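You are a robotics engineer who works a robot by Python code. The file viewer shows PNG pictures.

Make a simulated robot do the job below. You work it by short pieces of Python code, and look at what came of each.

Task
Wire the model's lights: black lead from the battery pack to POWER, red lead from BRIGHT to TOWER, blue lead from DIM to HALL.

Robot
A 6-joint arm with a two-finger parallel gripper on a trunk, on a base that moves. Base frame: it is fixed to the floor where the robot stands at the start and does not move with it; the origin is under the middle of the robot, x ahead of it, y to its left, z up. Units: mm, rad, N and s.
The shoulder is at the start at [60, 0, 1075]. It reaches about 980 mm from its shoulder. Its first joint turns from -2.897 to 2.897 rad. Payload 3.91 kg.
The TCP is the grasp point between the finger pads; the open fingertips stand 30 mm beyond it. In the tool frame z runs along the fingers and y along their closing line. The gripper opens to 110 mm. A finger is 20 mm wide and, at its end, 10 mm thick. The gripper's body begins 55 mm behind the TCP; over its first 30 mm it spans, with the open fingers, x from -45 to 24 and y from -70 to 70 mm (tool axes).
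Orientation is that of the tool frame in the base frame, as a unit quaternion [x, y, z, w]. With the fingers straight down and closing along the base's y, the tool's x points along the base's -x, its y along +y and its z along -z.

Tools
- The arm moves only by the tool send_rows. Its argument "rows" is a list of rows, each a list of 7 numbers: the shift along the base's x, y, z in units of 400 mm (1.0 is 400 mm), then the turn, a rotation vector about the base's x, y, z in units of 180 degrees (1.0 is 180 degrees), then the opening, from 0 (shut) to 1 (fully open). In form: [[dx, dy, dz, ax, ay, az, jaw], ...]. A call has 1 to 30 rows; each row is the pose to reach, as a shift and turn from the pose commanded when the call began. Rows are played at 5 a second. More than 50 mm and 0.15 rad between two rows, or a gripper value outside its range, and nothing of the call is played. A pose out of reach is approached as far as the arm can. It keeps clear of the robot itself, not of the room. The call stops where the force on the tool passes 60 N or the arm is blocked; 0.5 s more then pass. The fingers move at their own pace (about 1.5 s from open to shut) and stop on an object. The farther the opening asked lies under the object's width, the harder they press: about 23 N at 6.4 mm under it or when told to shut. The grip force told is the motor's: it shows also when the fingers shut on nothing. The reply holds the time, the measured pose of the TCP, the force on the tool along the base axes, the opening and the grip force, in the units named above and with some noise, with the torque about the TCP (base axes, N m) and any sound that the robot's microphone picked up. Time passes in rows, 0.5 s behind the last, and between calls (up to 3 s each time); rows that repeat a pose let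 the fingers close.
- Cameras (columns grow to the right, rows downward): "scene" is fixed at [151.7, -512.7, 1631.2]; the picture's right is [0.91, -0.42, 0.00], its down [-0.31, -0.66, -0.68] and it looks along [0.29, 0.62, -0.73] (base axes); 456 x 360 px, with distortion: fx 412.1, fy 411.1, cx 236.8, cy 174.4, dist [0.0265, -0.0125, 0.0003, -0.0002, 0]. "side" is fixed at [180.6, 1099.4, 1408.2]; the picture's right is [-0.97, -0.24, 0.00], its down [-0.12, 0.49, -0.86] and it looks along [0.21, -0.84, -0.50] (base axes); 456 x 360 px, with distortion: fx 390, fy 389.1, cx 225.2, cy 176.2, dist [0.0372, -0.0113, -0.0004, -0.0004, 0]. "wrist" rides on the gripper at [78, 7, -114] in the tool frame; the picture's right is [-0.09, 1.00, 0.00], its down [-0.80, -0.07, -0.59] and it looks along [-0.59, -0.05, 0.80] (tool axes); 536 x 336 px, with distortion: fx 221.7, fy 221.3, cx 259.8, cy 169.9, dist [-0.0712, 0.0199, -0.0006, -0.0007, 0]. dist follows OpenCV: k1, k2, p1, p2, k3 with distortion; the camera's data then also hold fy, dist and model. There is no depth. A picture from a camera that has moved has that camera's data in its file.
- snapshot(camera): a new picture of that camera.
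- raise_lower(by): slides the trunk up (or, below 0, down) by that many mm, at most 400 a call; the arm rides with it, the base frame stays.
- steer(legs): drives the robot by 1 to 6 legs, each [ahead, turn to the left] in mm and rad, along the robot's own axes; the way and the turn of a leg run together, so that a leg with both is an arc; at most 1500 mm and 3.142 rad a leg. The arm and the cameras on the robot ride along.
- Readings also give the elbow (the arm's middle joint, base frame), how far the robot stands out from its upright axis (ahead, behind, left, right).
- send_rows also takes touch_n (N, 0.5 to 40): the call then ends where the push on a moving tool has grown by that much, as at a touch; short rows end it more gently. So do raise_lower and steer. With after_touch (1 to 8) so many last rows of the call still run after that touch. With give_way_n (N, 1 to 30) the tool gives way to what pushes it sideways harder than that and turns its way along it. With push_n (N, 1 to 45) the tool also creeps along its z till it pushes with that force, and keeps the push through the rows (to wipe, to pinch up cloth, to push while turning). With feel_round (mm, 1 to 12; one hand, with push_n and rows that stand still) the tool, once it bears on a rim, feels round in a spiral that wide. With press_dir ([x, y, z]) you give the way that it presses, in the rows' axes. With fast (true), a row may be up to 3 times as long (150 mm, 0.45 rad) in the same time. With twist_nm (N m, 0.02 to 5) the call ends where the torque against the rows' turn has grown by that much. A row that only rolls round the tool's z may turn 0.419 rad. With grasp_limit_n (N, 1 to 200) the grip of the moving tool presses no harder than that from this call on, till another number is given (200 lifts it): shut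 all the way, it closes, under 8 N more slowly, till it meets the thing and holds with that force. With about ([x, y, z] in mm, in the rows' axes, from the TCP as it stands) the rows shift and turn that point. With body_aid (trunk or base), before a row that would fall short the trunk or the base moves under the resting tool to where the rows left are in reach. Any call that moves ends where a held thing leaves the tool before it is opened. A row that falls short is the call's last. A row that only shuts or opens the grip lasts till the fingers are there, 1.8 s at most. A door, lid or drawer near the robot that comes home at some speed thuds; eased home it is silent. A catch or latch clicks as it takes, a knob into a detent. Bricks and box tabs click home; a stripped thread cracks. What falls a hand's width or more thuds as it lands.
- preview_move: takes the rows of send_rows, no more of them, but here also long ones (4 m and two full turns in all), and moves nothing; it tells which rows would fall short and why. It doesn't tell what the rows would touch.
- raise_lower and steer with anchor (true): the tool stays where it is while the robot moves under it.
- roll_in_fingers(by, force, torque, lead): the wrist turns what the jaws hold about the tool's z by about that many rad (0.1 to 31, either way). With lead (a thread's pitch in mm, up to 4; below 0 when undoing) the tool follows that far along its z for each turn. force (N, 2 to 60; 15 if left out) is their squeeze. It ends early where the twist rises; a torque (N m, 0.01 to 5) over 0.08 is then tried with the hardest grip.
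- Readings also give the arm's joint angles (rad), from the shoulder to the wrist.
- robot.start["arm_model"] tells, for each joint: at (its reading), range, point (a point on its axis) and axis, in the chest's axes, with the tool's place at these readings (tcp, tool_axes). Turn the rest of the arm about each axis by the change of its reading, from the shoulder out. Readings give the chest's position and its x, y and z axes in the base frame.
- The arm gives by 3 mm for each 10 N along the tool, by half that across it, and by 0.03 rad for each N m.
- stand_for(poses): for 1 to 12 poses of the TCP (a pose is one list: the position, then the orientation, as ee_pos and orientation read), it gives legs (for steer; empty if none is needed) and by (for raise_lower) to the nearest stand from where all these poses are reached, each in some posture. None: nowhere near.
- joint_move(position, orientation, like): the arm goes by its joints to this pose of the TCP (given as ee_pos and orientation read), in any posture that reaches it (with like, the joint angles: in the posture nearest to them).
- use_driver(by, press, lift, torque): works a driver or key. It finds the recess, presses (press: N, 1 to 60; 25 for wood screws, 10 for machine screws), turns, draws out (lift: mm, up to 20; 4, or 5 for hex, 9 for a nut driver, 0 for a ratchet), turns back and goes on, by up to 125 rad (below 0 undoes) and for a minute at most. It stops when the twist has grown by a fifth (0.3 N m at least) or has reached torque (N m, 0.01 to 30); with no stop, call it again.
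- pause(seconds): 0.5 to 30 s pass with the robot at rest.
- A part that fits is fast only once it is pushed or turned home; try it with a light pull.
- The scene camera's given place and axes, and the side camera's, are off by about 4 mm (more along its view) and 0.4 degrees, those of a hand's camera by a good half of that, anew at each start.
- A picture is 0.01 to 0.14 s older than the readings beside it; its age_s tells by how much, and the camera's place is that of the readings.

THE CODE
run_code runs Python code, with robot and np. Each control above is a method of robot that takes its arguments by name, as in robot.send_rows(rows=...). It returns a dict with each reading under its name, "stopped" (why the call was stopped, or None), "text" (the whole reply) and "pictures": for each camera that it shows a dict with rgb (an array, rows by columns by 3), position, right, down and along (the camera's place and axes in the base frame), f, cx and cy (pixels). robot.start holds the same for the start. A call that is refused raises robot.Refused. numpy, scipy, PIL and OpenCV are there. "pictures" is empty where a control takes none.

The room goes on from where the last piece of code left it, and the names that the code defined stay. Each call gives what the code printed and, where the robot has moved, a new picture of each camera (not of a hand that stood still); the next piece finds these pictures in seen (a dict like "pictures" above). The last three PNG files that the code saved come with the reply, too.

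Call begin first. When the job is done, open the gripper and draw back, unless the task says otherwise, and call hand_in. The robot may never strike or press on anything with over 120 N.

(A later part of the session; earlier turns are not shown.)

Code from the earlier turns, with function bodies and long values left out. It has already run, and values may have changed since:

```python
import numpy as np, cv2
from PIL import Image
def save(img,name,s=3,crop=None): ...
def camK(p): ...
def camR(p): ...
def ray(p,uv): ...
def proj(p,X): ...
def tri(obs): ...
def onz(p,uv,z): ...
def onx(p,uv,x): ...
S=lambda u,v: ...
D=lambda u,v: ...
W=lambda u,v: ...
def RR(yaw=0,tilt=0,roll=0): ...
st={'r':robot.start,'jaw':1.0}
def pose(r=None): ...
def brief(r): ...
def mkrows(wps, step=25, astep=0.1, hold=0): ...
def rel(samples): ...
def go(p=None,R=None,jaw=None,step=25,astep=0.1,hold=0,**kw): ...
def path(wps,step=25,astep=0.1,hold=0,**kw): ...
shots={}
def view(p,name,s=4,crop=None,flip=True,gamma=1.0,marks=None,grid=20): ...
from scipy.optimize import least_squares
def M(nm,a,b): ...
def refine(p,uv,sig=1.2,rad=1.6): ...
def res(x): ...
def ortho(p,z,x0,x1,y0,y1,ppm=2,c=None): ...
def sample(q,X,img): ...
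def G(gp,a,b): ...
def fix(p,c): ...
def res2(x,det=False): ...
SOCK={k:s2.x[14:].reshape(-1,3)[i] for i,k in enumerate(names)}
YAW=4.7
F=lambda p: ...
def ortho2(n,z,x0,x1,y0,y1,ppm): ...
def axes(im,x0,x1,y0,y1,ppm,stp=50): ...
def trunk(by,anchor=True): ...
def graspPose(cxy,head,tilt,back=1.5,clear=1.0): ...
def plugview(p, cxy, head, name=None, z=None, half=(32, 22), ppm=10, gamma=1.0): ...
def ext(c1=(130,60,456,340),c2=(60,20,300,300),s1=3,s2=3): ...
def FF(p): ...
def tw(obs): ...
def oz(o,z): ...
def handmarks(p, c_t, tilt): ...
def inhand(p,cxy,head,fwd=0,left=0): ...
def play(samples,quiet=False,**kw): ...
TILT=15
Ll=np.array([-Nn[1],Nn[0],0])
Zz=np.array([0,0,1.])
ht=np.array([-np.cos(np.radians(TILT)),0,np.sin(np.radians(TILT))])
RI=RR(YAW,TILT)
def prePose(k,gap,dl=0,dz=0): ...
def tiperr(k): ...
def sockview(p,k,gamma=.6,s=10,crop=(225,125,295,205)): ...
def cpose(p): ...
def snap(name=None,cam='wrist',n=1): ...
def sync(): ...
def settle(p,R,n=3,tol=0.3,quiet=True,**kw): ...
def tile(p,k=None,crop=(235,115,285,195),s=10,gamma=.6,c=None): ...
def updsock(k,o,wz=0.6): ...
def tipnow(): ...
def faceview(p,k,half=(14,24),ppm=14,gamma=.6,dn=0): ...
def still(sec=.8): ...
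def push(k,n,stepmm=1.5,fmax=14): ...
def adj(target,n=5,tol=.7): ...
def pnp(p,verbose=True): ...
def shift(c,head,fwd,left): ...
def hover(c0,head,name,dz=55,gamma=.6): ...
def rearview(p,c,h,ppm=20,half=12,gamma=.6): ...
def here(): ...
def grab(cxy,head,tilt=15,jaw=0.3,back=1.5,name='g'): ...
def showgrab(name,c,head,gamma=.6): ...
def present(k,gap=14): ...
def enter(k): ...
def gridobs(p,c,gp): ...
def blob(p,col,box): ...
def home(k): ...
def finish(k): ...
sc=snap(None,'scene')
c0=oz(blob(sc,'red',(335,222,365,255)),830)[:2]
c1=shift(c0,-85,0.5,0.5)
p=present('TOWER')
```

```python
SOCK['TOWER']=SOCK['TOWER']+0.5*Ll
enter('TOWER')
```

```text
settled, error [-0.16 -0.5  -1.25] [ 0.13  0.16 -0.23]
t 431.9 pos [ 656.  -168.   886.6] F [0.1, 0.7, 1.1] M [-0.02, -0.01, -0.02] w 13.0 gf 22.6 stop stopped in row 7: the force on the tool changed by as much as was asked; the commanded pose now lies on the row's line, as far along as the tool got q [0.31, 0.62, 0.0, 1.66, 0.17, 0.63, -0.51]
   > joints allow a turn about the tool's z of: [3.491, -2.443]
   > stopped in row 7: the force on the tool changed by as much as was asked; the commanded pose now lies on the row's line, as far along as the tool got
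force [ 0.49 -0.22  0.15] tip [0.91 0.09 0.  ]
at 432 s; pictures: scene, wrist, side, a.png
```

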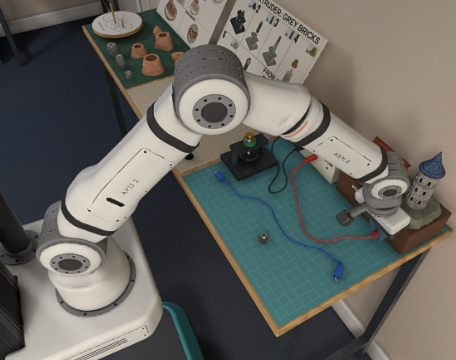

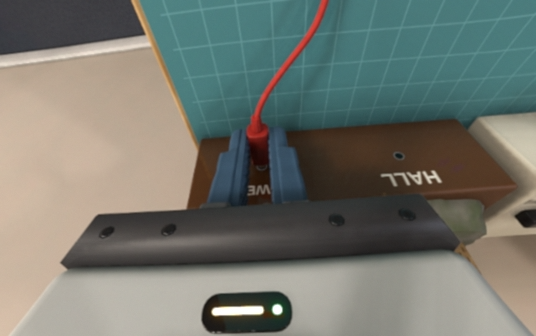

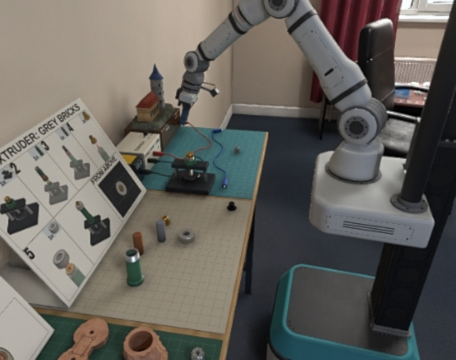

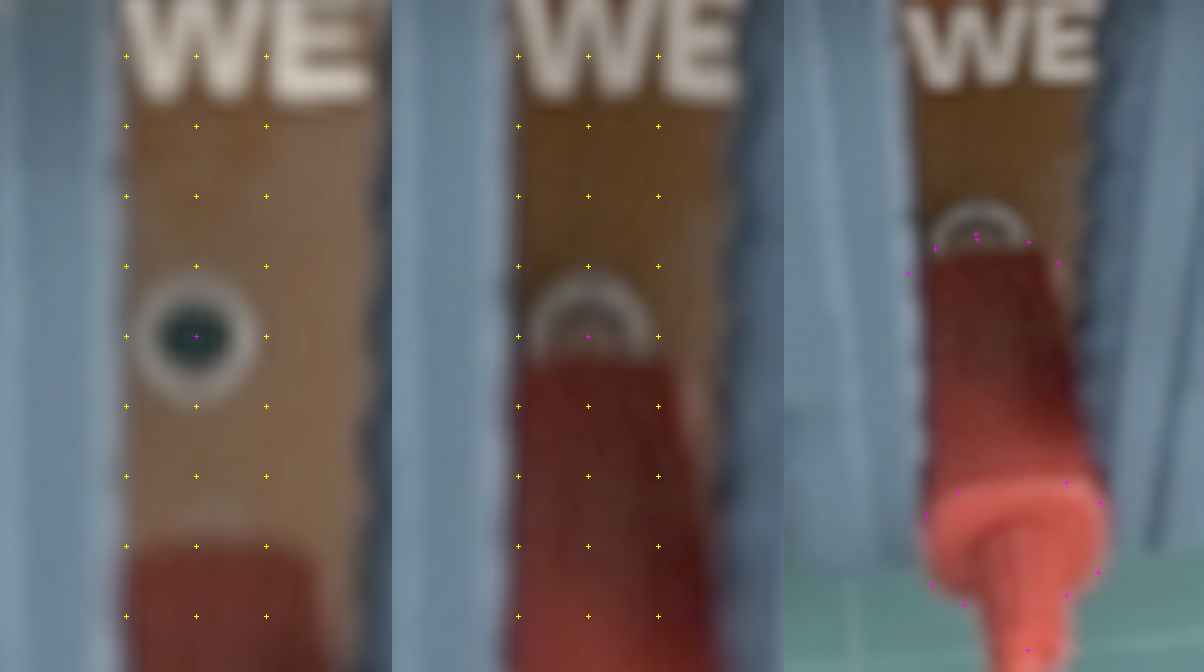

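```python
home('TOWER')
```

```text
0 f [-1.6  -2.42  1.06] tip [ 1.03  0.17 -0.05] ee [656.0, -167.8, 886.7] 13.0 []
1 f [-3.22 -1.63  0.66] tip [ 2.51  0.08 -0.08] ee [658.4, -168.4, 886.4] 13.0 []
2 f [-5.09 -0.38  0.84] tip [3.73 0.07 0.03] ee [658.4, -167.4, 885.9] 13.0 []
3 f [-5.34 -0.44 -1.32] tip [ 3.96  0.05 -0.  ] ee [658.7, -167.4, 886.0] 13.0 []
4 f [-8.04  0.69  0.58] tip [ 4.74  0.01 -0.07] ee [660.0, -168.4, 886.0] 13.0 []
5 f [-10.51  -0.6   -0.76] tip [5.54 0.04 0.01] ee [660.0, -168.7, 886.9] 13.0 []
6 f [-8.94  0.02  0.31] tip [8.16 0.05 0.02] ee [663.5, -168.6, 887.4] 13.0 []
7 f [-8.99  0.13  0.5 ] tip [ 9.4   0.03 -0.09] ee [665.1, -168.0, 887.1] 13.0 ['heard: snap']
8 f [-11.7    0.08   0.6 ] tip [9.94 0.03 0.02] ee [665.4, -167.3, 886.9] 13.0 []
9 f [-13.79   0.97   0.8 ] tip [9.96 0.03 0.  ] ee [665.5, -167.3, 886.9] 13.0 []
10 f [-17.02  -0.02   1.07] tip [9.95 0.03 0.  ] ee [665.6, -167.3, 887.0] 13.0 []
at 451 s; pictures: scene, wrist, side, a.png
```

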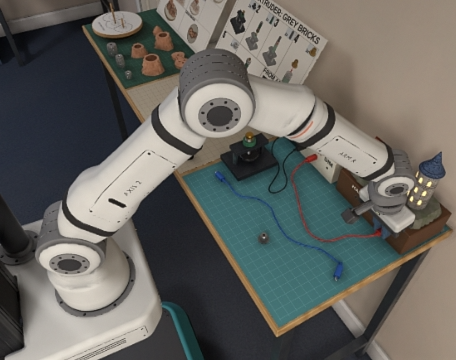

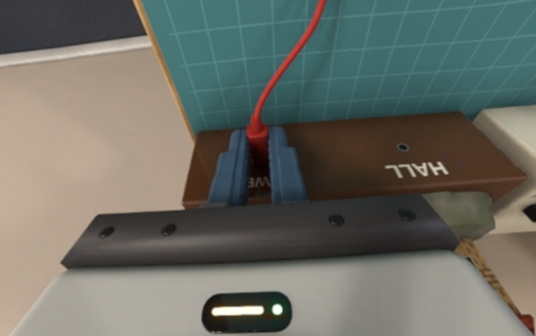

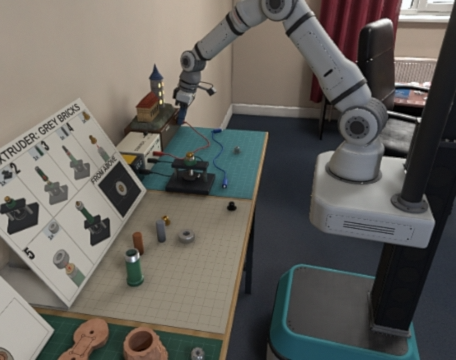

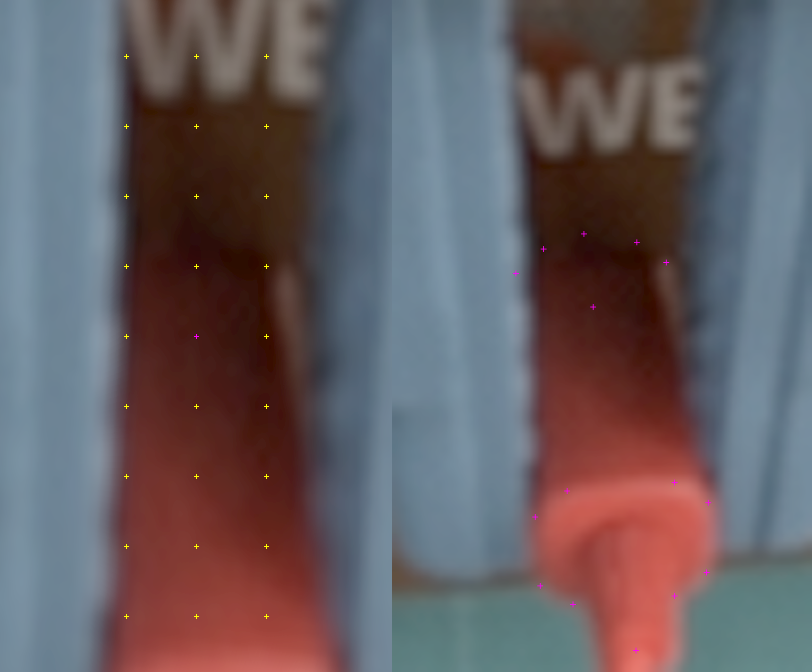

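```python
p=finish('TOWER')
view(p,'b.png',4,(150,20,450,200),gamma=.8)
sc=snap(None,'scene'); c0=oz(blob(sc,'blue',(210,165,232,188)),830)[:2]; print(c0)
r=path([([610,-150,1010],None,0.3),([500,0,1010],RR(50,15),None),([420,130,1000],RR(105,15),None)],step=25,astep=0.12)
p=hover(c0,105,'b2',50,gamma=.9)
```

```text
pull [3.13 0.53 0.32] [9.86 0.05 0.17]
rest [-0.37 -0.13  0.69] [9.88 0.04 0.13]
t 472.2 pos [ 658.4 -167.4  956.4] F [-0.7, 0.4, -1.1] M [0.01, 0.0, 0.03] w 24.4 gf 0.2 stop None q [0.31, 0.54, 0.0, 1.59, 0.15, 0.78, -0.49]
   > joints allow a turn about the tool's z of: [3.491, -2.443]
[416.5  166.76]
t 476.5 pos [ 417.9  127.4 1000.7] F [0.5, -0.1, -0.5] M [-0.01, 0.01, 0.0] w 32.9 gf 0.0 stop None q [-0.2, 0.06, 0.0, 2.16, 0.32, 0.96, -1.82]
   > joints allow a turn about the tool's z of: [4.712, -1.047]
t 478.2 pos [416.6 159.6 903.9] F [0.6, 0.7, 0.2] M [0.0, 0.0, 0.06] w 32.9 gf 0.0 stop None q [-0.28, 0.24, 0.0, 2.25, 0.42, 0.69, -1.88]
   > mean force: [0.06, -0.09, -0.71]
   > joints allow a turn about the tool's z of: [4.887, -1.047]
pnp n 34 shift [ 0.02 -1.62 -0.61] rot [-0.02 -0.02 -0.08] rms 0.07
at 478 s; pictures: scene, wrist, side, b.png, a.png
```

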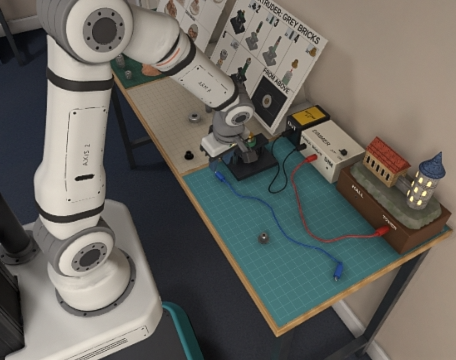

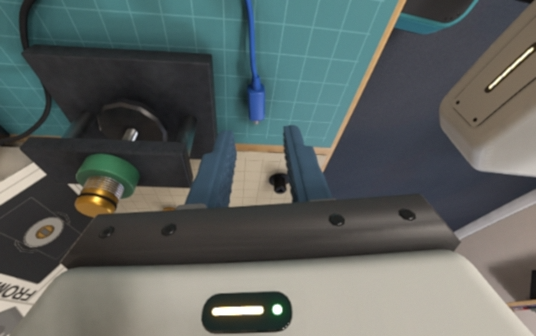

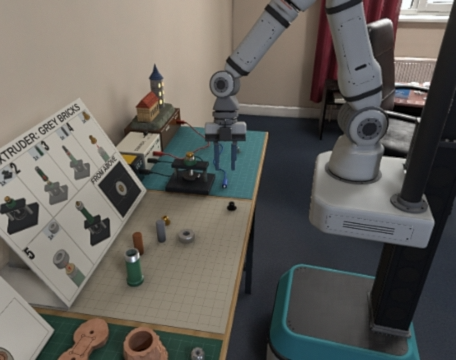

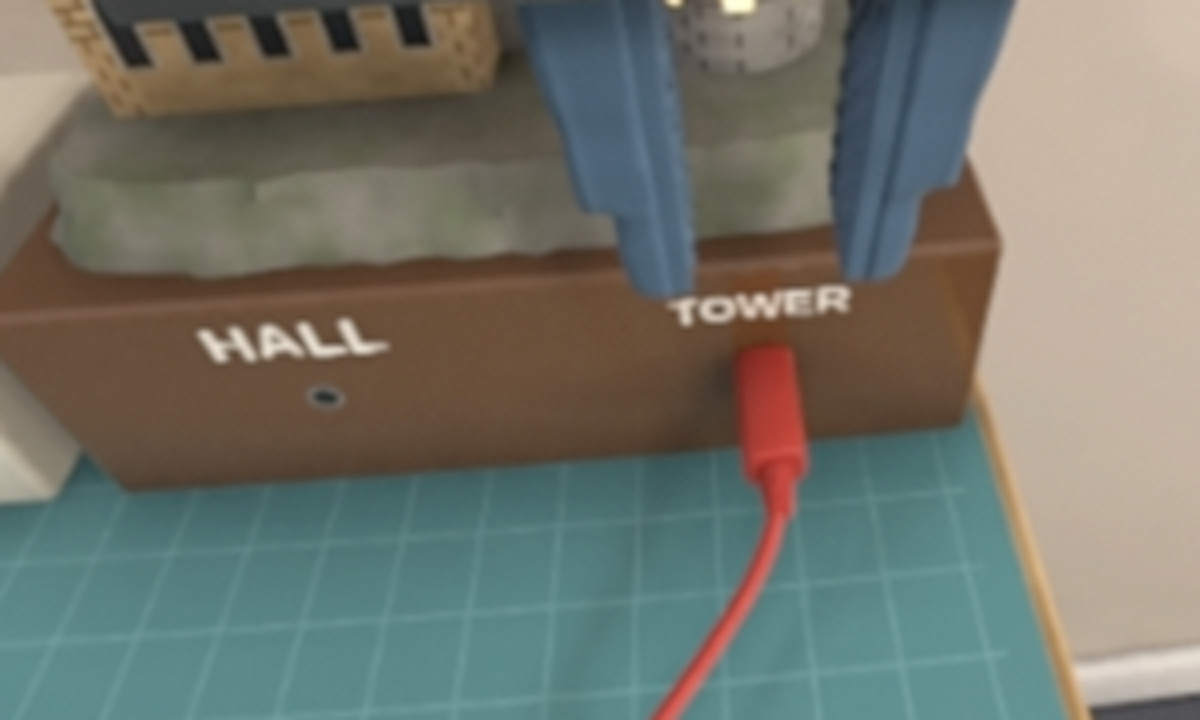

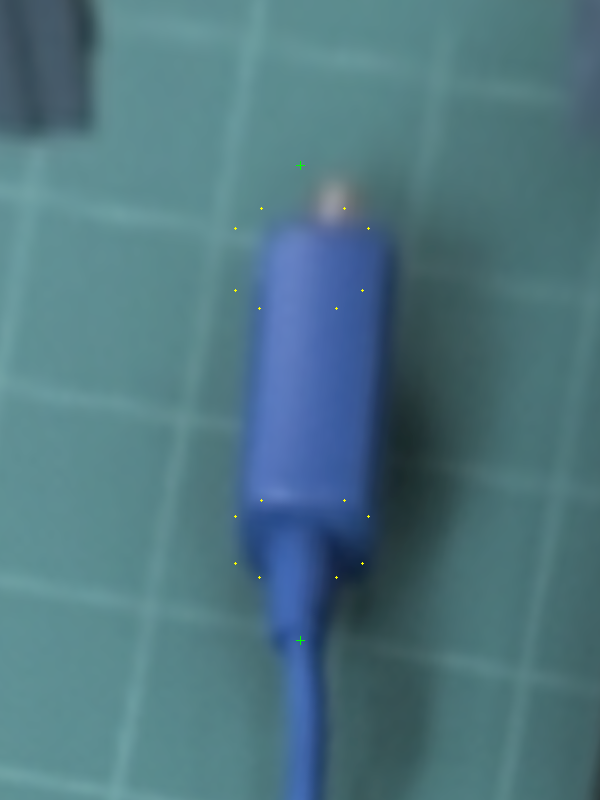

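```python
c1=shift(c0,105,-0.8,-1.6); plugview(p,c1,100.5,'b.png',gamma=.9)
r=grab(c1,100.5,jaw=0.24,name='bL2'); showgrab('bL2',c1,100.5,.9); print(inhand(shots['bL2_shut'],c1,100.5))
```

```text
settled, error [-0.53  0.53 -0.37] [-0.06  0.29  0.22]
force [-0.25  0.   -0.03]
pnp n 31 shift [ 0.36 -2.02  0.22] rot [ 0.    0.01 -0.04] rms 0.12
t 484.5 pos [417.4 160.1 852.6] F [0.2, 0.9, 0.3] M [0.02, 0.0, 0.0] w 13.0 gf 22.8 stop None q [-0.28, 0.35, 0.0, 2.29, 0.52, 0.55, -1.93]
   > mean force: [-0.05, 0.17, 0.15]
   > joints allow a turn about the tool's z of: [4.887, -1.047]
pnp n 31 shift [ 0.4  -1.95  0.17] rot [-0.01  0.01 -0.05] rms 0.08
[-0.94 -1.   24.68]
at 485 s; pictures: scene, wrist, side, b.png, a.png
```

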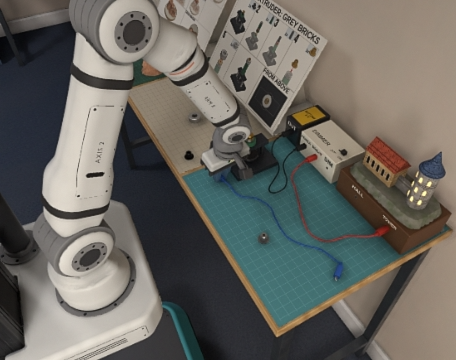

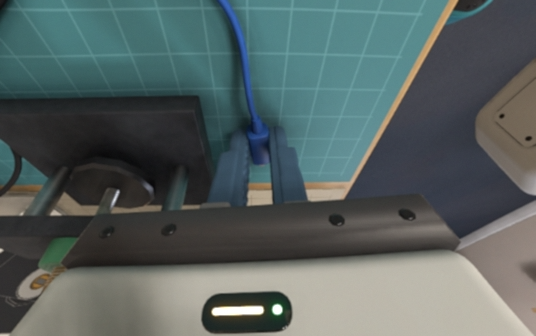

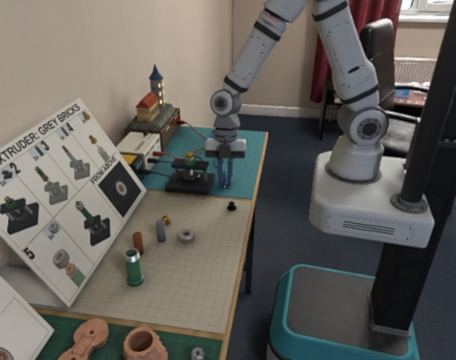

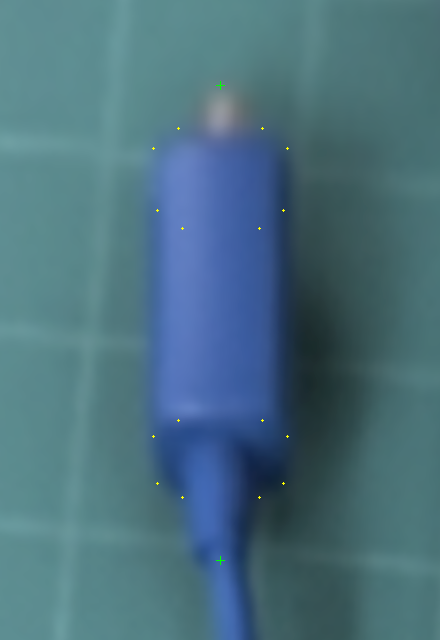

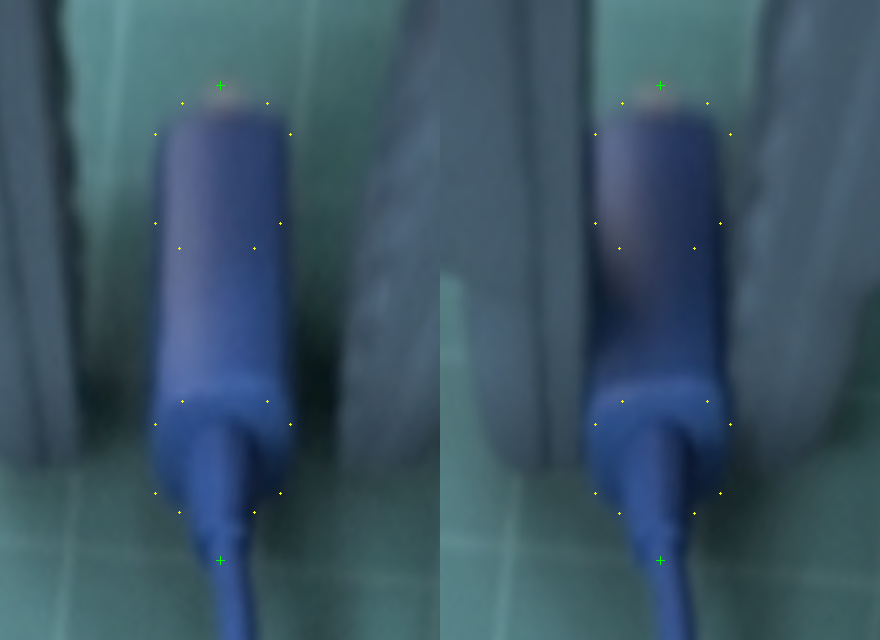

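```python
ct=inhand(shots['bL2_shut'],c1,100.5,0,0.45); print(ct); sync()
r=path([([415,152,900],None,None),([420,120,990],None,None),([470,60,1040],RR(75,15),None)],step=10,astep=0.06,hold=2)
p=snap('bL2_up',n=3)
Image.fromarray(np.hstack([tile(shots[n],gamma=.8)[0] for n in('bL2_shut','bL2_up','TOWER_pre')])).save('c.png')
Image.fromarray(np.hstack([plugview(shots['bL_pre'],(580.6,339),95.2,gamma=.9),plugview(shots['bL2_pre'],c1,100.5,gamma=.9),plugview(shots['bpark'],c1,100.5,gamma=.9)])).save('b.png')
a=snap(None,'scene'); A=view(a,'a.png',4,(190,60,456,320),flip=False)
```

```text
[-0.94 -0.55 24.68]
t 490.0 pos [ 469.2   59.8 1041.4] F [0.4, -0.4, -0.5] M [-0.01, 0.04, 0.02] w 13.0 gf 23.0 stop None q [-0.02, 0.05, 0.0, 2.05, 0.31, 0.99, -1.46]
   > mean force: [0.52, -0.18, 0.31]
   > joints allow a turn about the tool's z of: [4.363, -1.571]
at 490 s; pictures: scene, wrist, side, c.png, b.png, a.png
```

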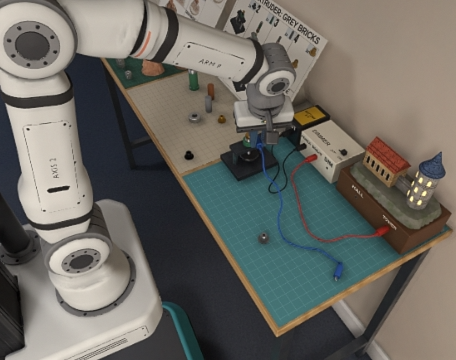

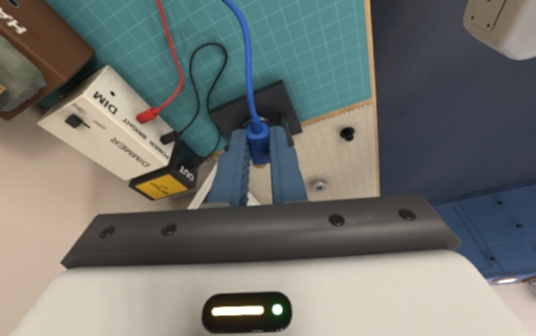

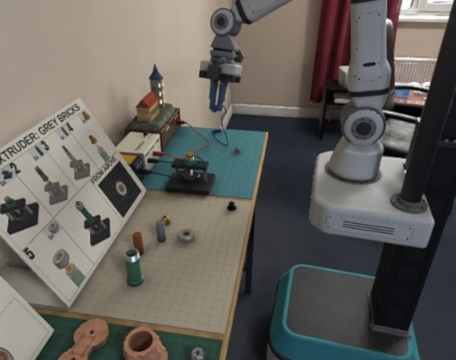

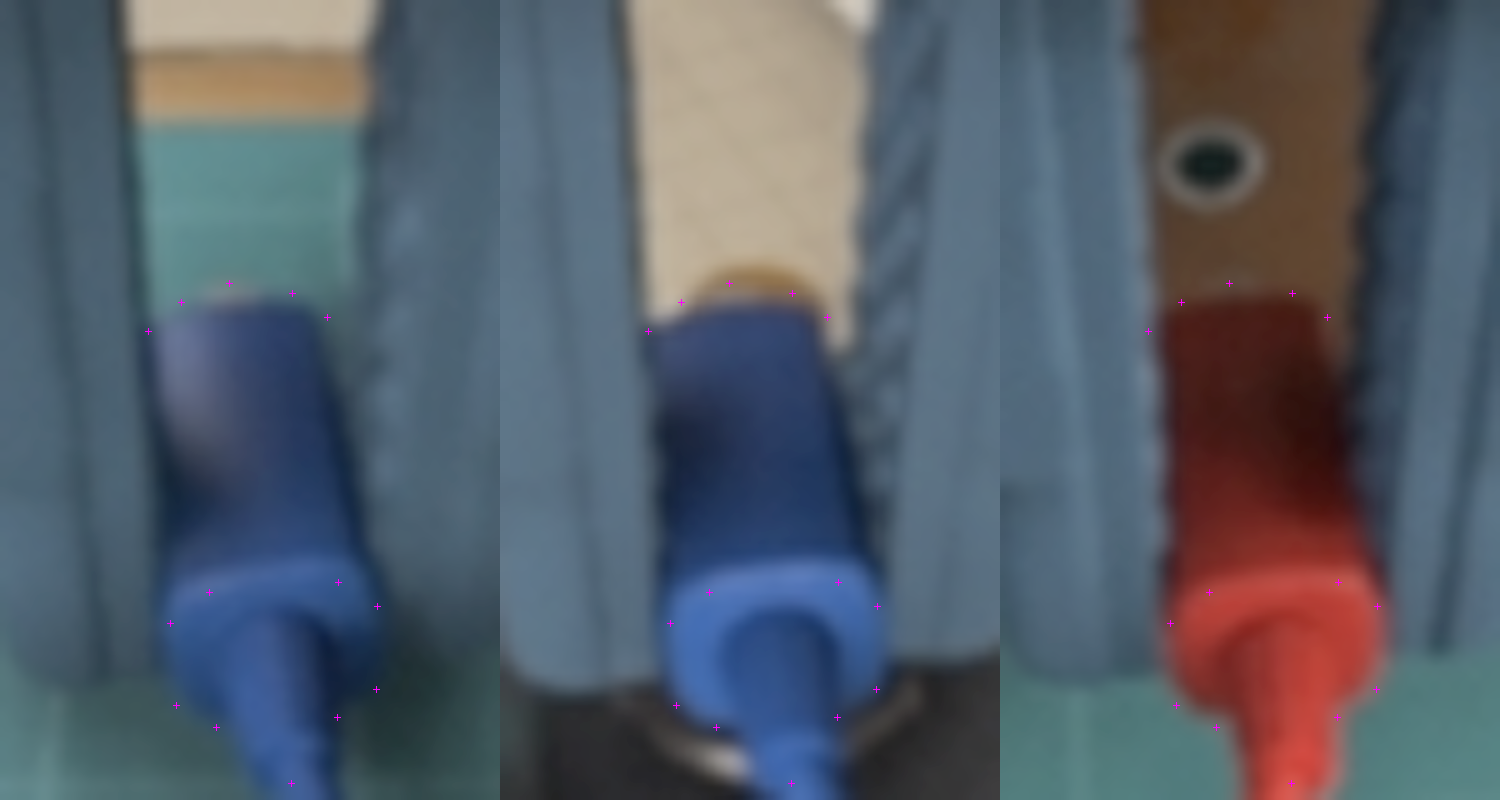

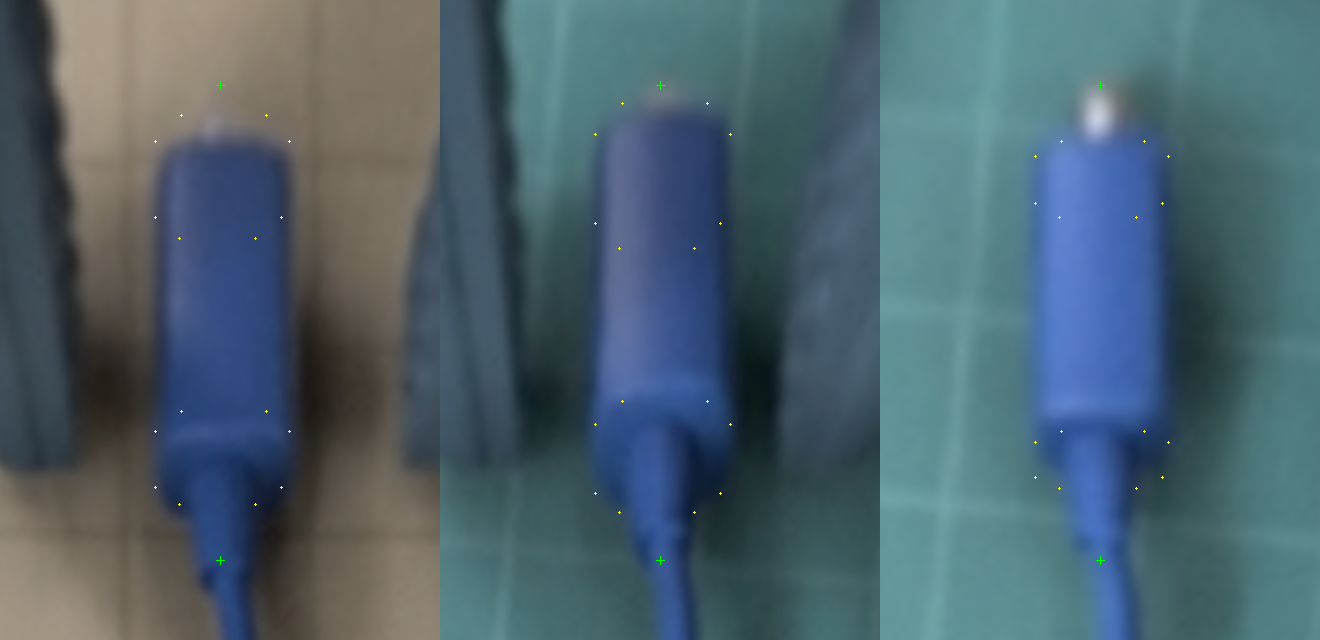

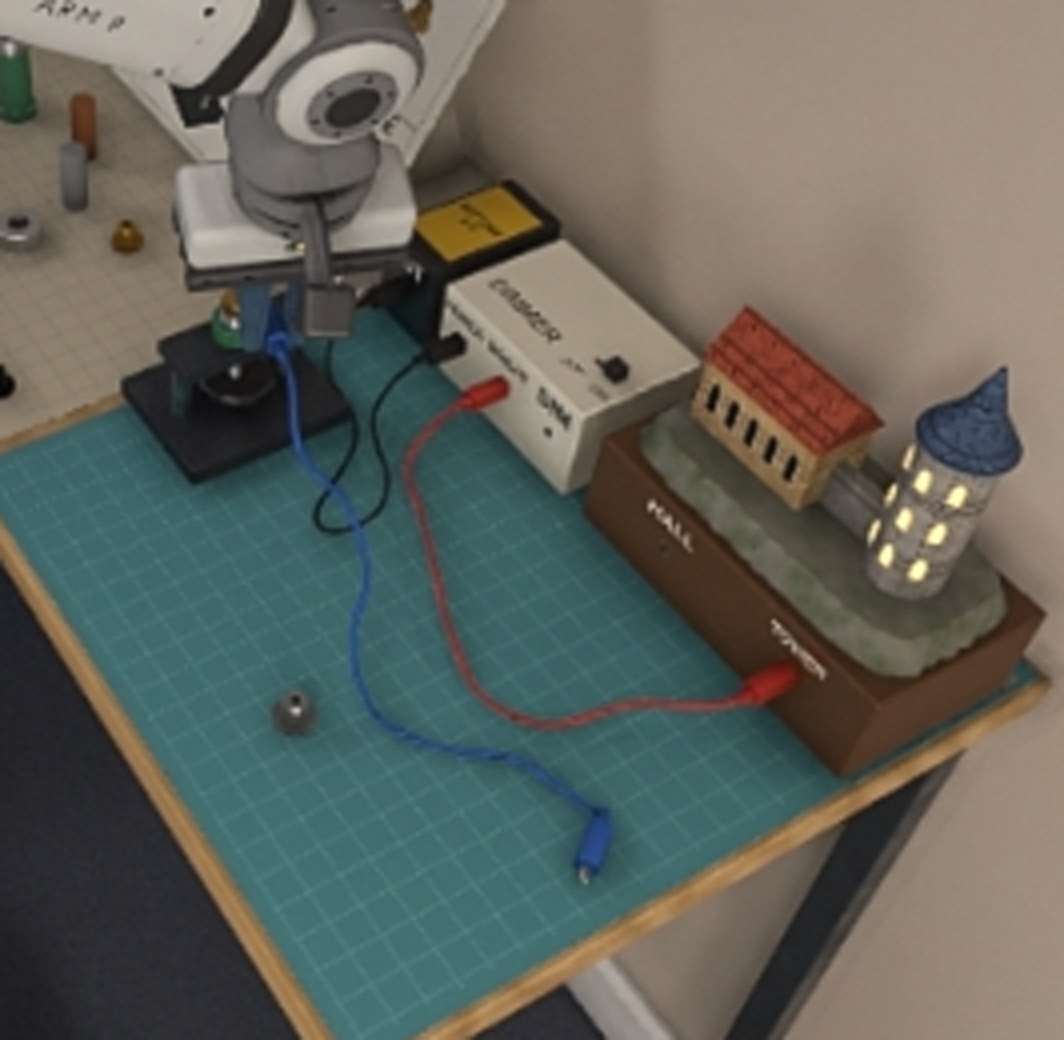

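```python
def rows_(p,c,t):
    t=np.radians(t); h=np.array([-np.cos(t),0,np.sin(t)]); up=np.array([-np.sin(t),0,-np.cos(t)])
    return np.array([proj(F(p),p['tp']+p['tR']@(c+e*h+6.5*up))[1] for e in(14,-14)])
def fitplug(p,ct0,front,rear):
    ref=rows_(p,np.array([-1.17,-.55,24.8]),15); want=ref-(np.array([front,rear])-np.array([299,573]))/10
    t=np.radians(15); h=np.array([-np.cos(t),0,np.sin(t)]); up=np.array([-np.sin(t),0,-np.cos(t)])
    mk=lambda x:ct0+x[0]*h+14*np.sin(np.radians(abs(x[1])))*up
    ss=least_squares(lambda x:rows_(p,mk(x),15+x[1])-want,[0,1.]); return mk(ss.x),15+ss.x[1]
def settilt(t):
    global TILT,ht,RI
    TILT=t; ht=np.array([-np.cos(np.radians(t)),0,np.sin(np.radians(t))]); RI=RR(YAW,t)
ct,tl=fitplug(p,ct,306,566); print(ct,tl); settilt(min(tl,18))
r=path([([560,50,1030],RR(40,15),None),([612,48,970],RR(12,17),None),(prePose('DIM',14,0,35),RI,None)],step=9,astep=0.05,hold=1)
p=present('DIM')
Image.fromarray(np.hstack([tile(p,'DIM',gamma=.9)[0]])).save('c.png')
A,B=ext((190,60,456,320),(100,60,260,220),4,5)
```

```text
[-0.26 -0.55 23.75] 17.968245333655418
t 496.3 pos [621.2  46.9 920.4] F [-0.1, 0.1, 0.4] M [0.01, 0.0, 0.0] w 13.0 gf 22.6 stop None q [-0.08, 0.44, 0.0, 1.88, 0.01, 0.5, -0.01]
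   > joints allow a turn about the tool's z of: [2.967, -2.967]
settled, error [-0.38 -0.07  0.44] [-0.15 -0.05 -0.14]
force [0.02 0.15 0.11] tip [-14.31  -0.16   0.33]
pnp n 60 shift [ 0.69 -0.14 -0.12] rot [-0.13 -0.   -0.07] rms 0.08
at 500 s; pictures: scene, wrist, side, c.png, a.png, b.png
```

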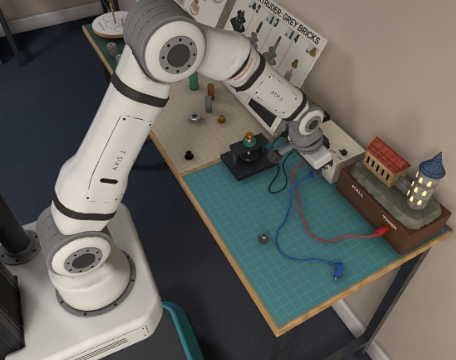

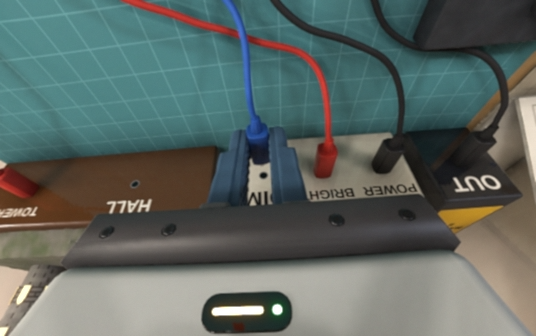

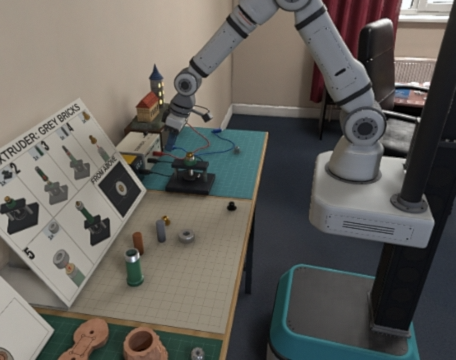

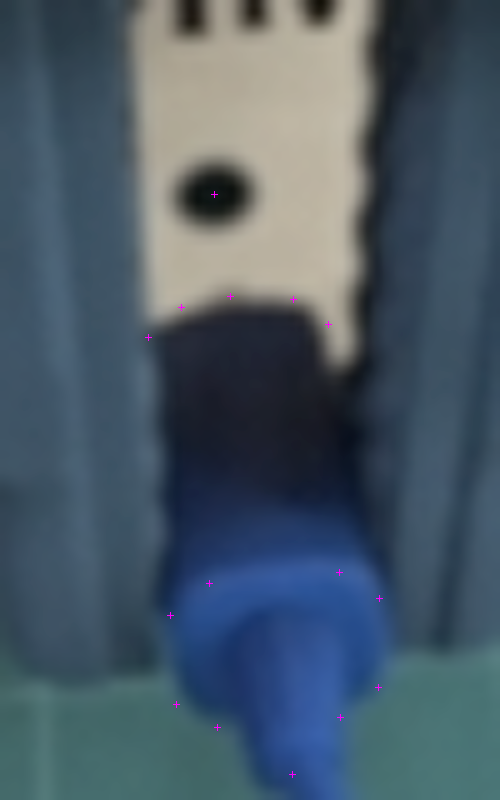

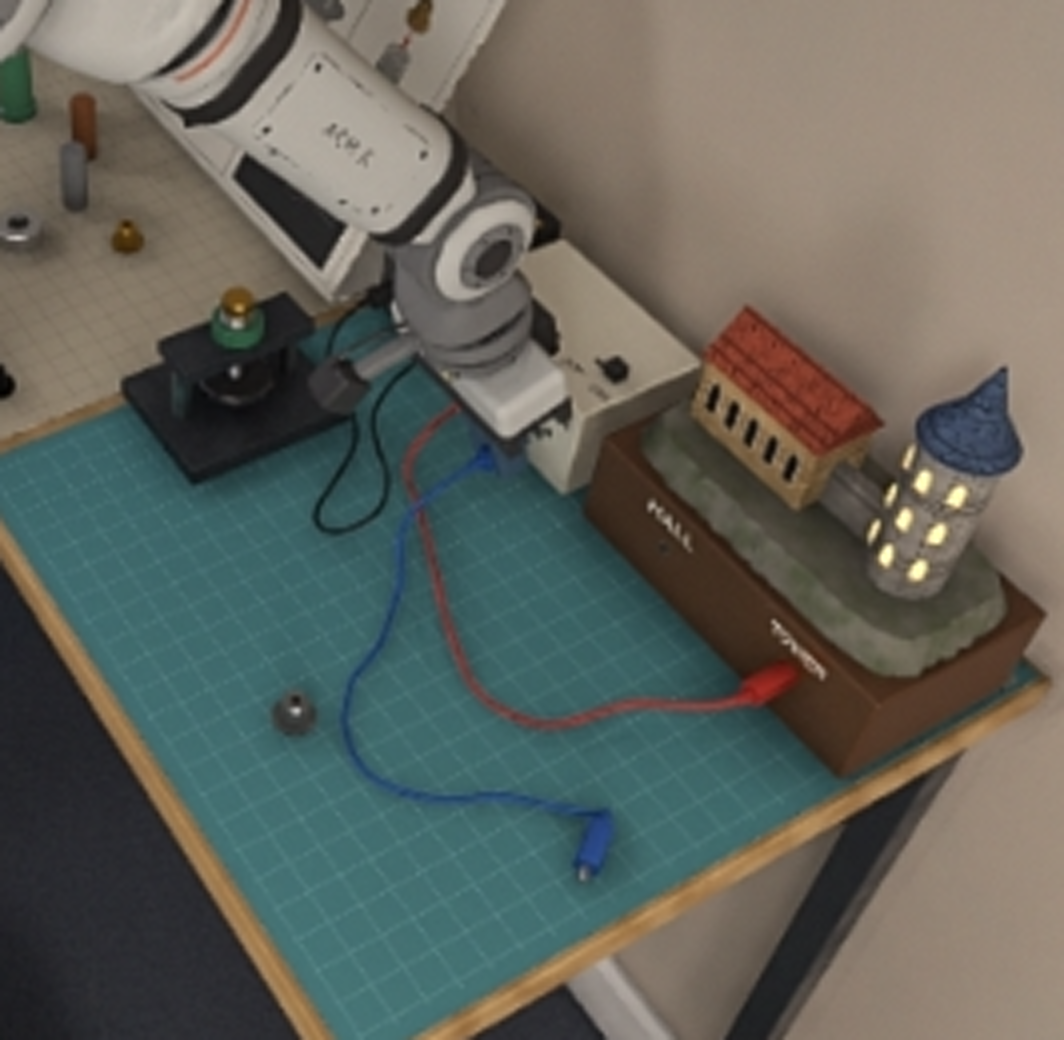

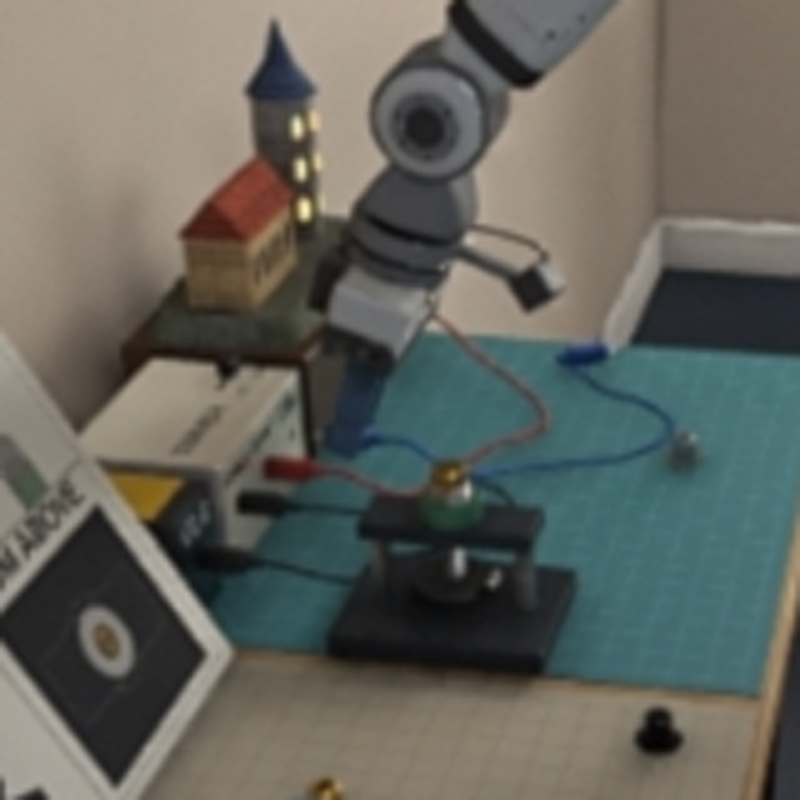

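```python
enter('DIM')
```

```text
settled, error [ 0.14  0.04 -0.55] [-0.15 -0.08 -0.11]
t 504.7 pos [638.   47.7 884.6] F [0.2, 0.1, 1.1] M [0.01, -0.02, 0.01] w 13.0 gf 23.1 stop stopped in row 8: the force on the tool changed by as much as was asked; the commanded pose now lies on the row's line, as far along as the tool got q [-0.08, 0.52, 0.0, 1.85, -0.0, 0.45, 0.01]
   > joints allow a turn about the tool's z of: [2.967, -2.967]
   > stopped in row 8: the force on the tool changed by as much as was asked; the commanded pose now lies on the row's line, as far along as the tool got
force [-0.15  0.18  0.41] tip [ 0.88 -0.22 -0.13]
at 505 s; pictures: scene, wrist, side, a.png
```

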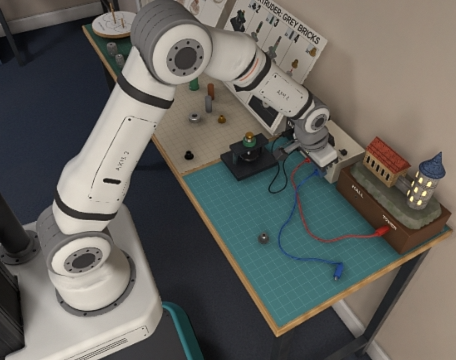

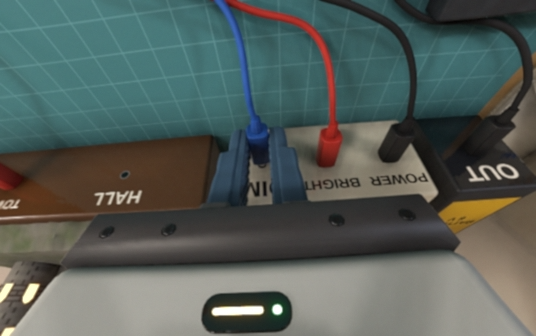

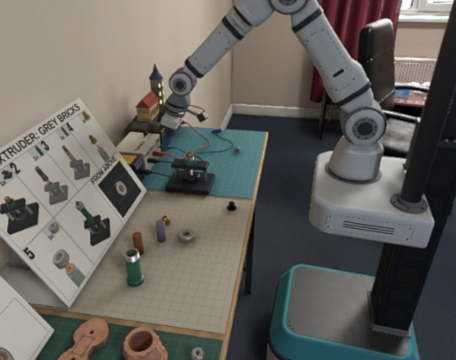

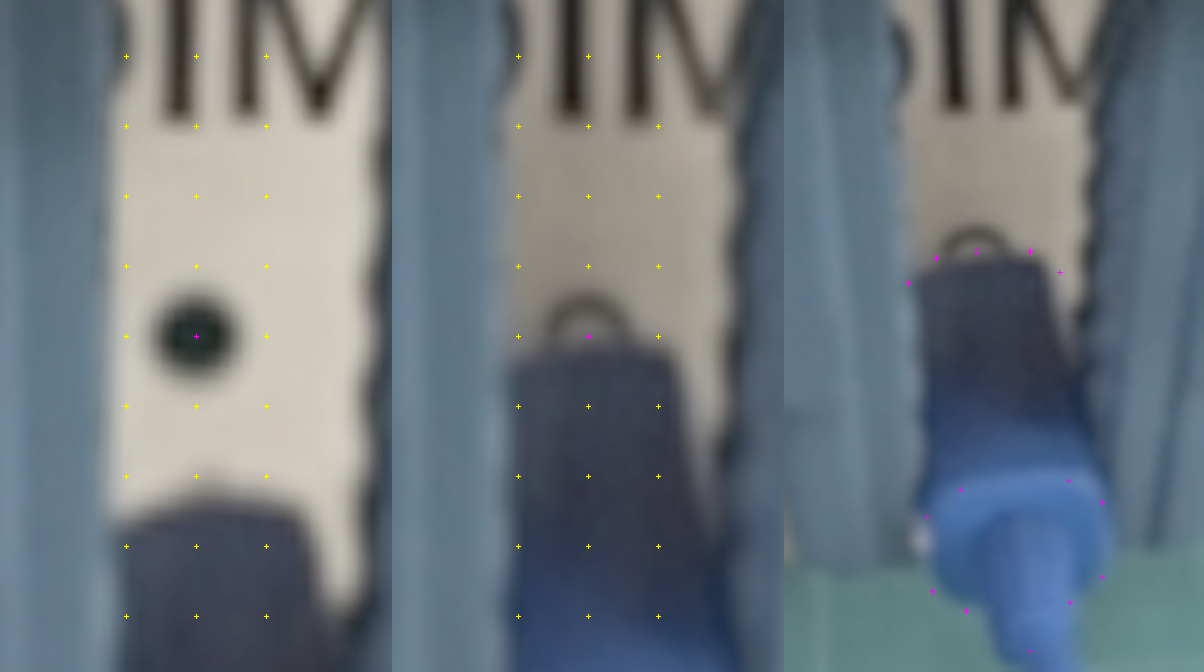

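```python
home('DIM')
```

```text
0 f [-1.97  0.36 -1.6 ] tip [ 2.18 -0.2  -0.16] ee [640.0, 47.6, 885.8] 13.0 []
1 f [-2.97  0.56 -0.65] tip [ 2.87 -0.23 -0.04] ee [641.3, 46.8, 885.5] 13.0 []
2 f [-4.68  0.08 -0.39] tip [ 4.2  -0.2  -0.16] ee [641.3, 48.0, 885.7] 13.0 []
3 f [-6.54  0.46 -0.04] tip [ 4.64 -0.21 -0.15] ee [641.8, 48.1, 885.7] 13.0 []
4 f [-8.1  -1.85 -0.33] tip [ 5.33 -0.18 -0.15] ee [642.6, 48.7, 885.3] 13.0 []
5 f [-9.99 -0.32 -0.03] tip [ 5.98 -0.18 -0.21] ee [642.8, 48.2, 886.0] 13.0 []
6 f [-9.41 -0.51 -0.55] tip [ 8.79 -0.15 -0.2 ] ee [645.6, 48.0, 885.9] 13.0 ['heard: snap']
7 f [-8.78  0.58 -0.28] tip [ 9.9  -0.14 -0.23] ee [647.2, 48.5, 885.9] 13.0 []
8 f [-12.06   0.62   1.91] tip [10.18 -0.13 -0.24] ee [647.4, 48.6, 885.9] 13.0 []
9 f [-15.77   0.01   0.19] tip [10.2  -0.12 -0.28] ee [647.6, 48.6, 886.0] 13.0 []
at 522 s; pictures: scene, wrist, side, a.png
```

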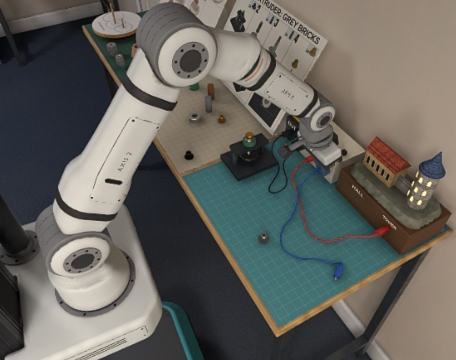

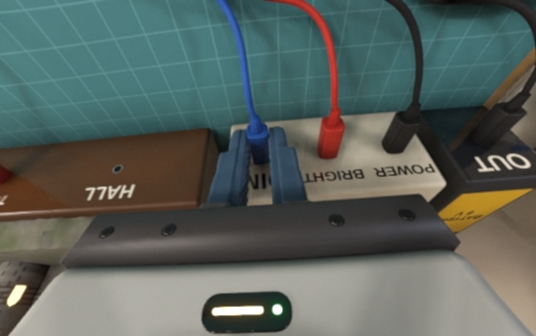

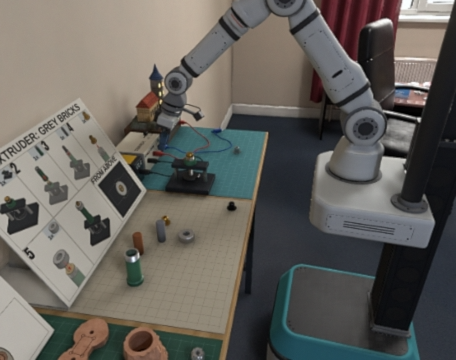

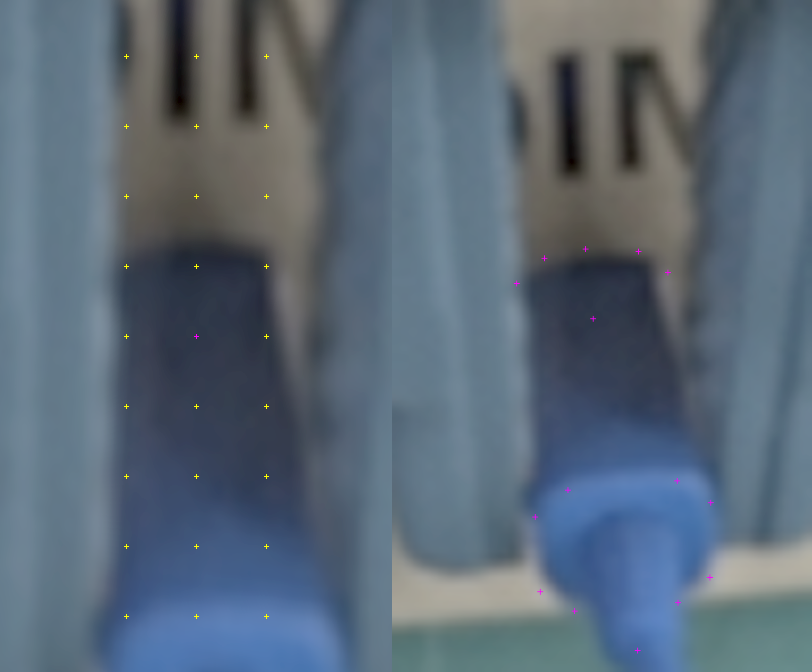

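```python
p=finish('DIM'); settilt(15)
view(p,'b.png',4,(150,20,450,200),gamma=.8)
sc=snap(None,'scene'); c0=oz(blob(sc,'blue',(330,262,350,285)),830)[:2]; print(c0)
r=path([([590,20,1010],None,0.3),([550,-90,1010],RR(-70,15),None),([540,-180,1000],RR(-138,15),None)],step=25,astep=0.12)
p=hover(c0,-138,'b3',50,gamma=.9)
```

```text
pull [2.98 0.65 0.63] [10.2  -0.15 -0.2 ]
rest [-0.25 -0.01  0.49] [10.24 -0.11 -0.24]
t 545.3 pos [639.4  46.9 955.9] F [-0.4, 0.6, -0.6] M [-0.01, -0.01, -0.01] w 24.3 gf 0.1 stop None q [-0.08, 0.43, 0.0, 1.79, 0.01, 0.61, -0.01]
   > joints allow a turn about the tool's z of: [2.967, -2.967]
[ 540.41 -198.4 ]
t 550.6 pos [ 542.  -180.4 1001.1] F [-0.3, -0.5, 0.4] M [-0.01, 0.0, -0.01] w 32.8 gf 0.0 stop None q [0.27, 0.42, 0.0, 1.65, -0.23, 1.22, 2.23]
   > joints allow a turn about the tool's z of: [0.698, -5.236]
t 552.2 pos [ 543.9 -192.7  902.7] F [-0.5, -0.3, 0.7] M [-0.01, -0.02, 0.05] w 32.8 gf 0.1 stop None q [0.29, 0.56, 0.0, 1.73, -0.27, 1.02, 2.28]
   > mean force: [-0.08, 0.16, -0.34]
   > joints allow a turn about the tool's z of: [0.698, -5.236]
pnp n 70 shift [ 2.54 -0.02  0.47] rot [-0.01  0.   -0.07] rms 0.2
at 552 s; pictures: scene, wrist, side, b.png, a.png
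```

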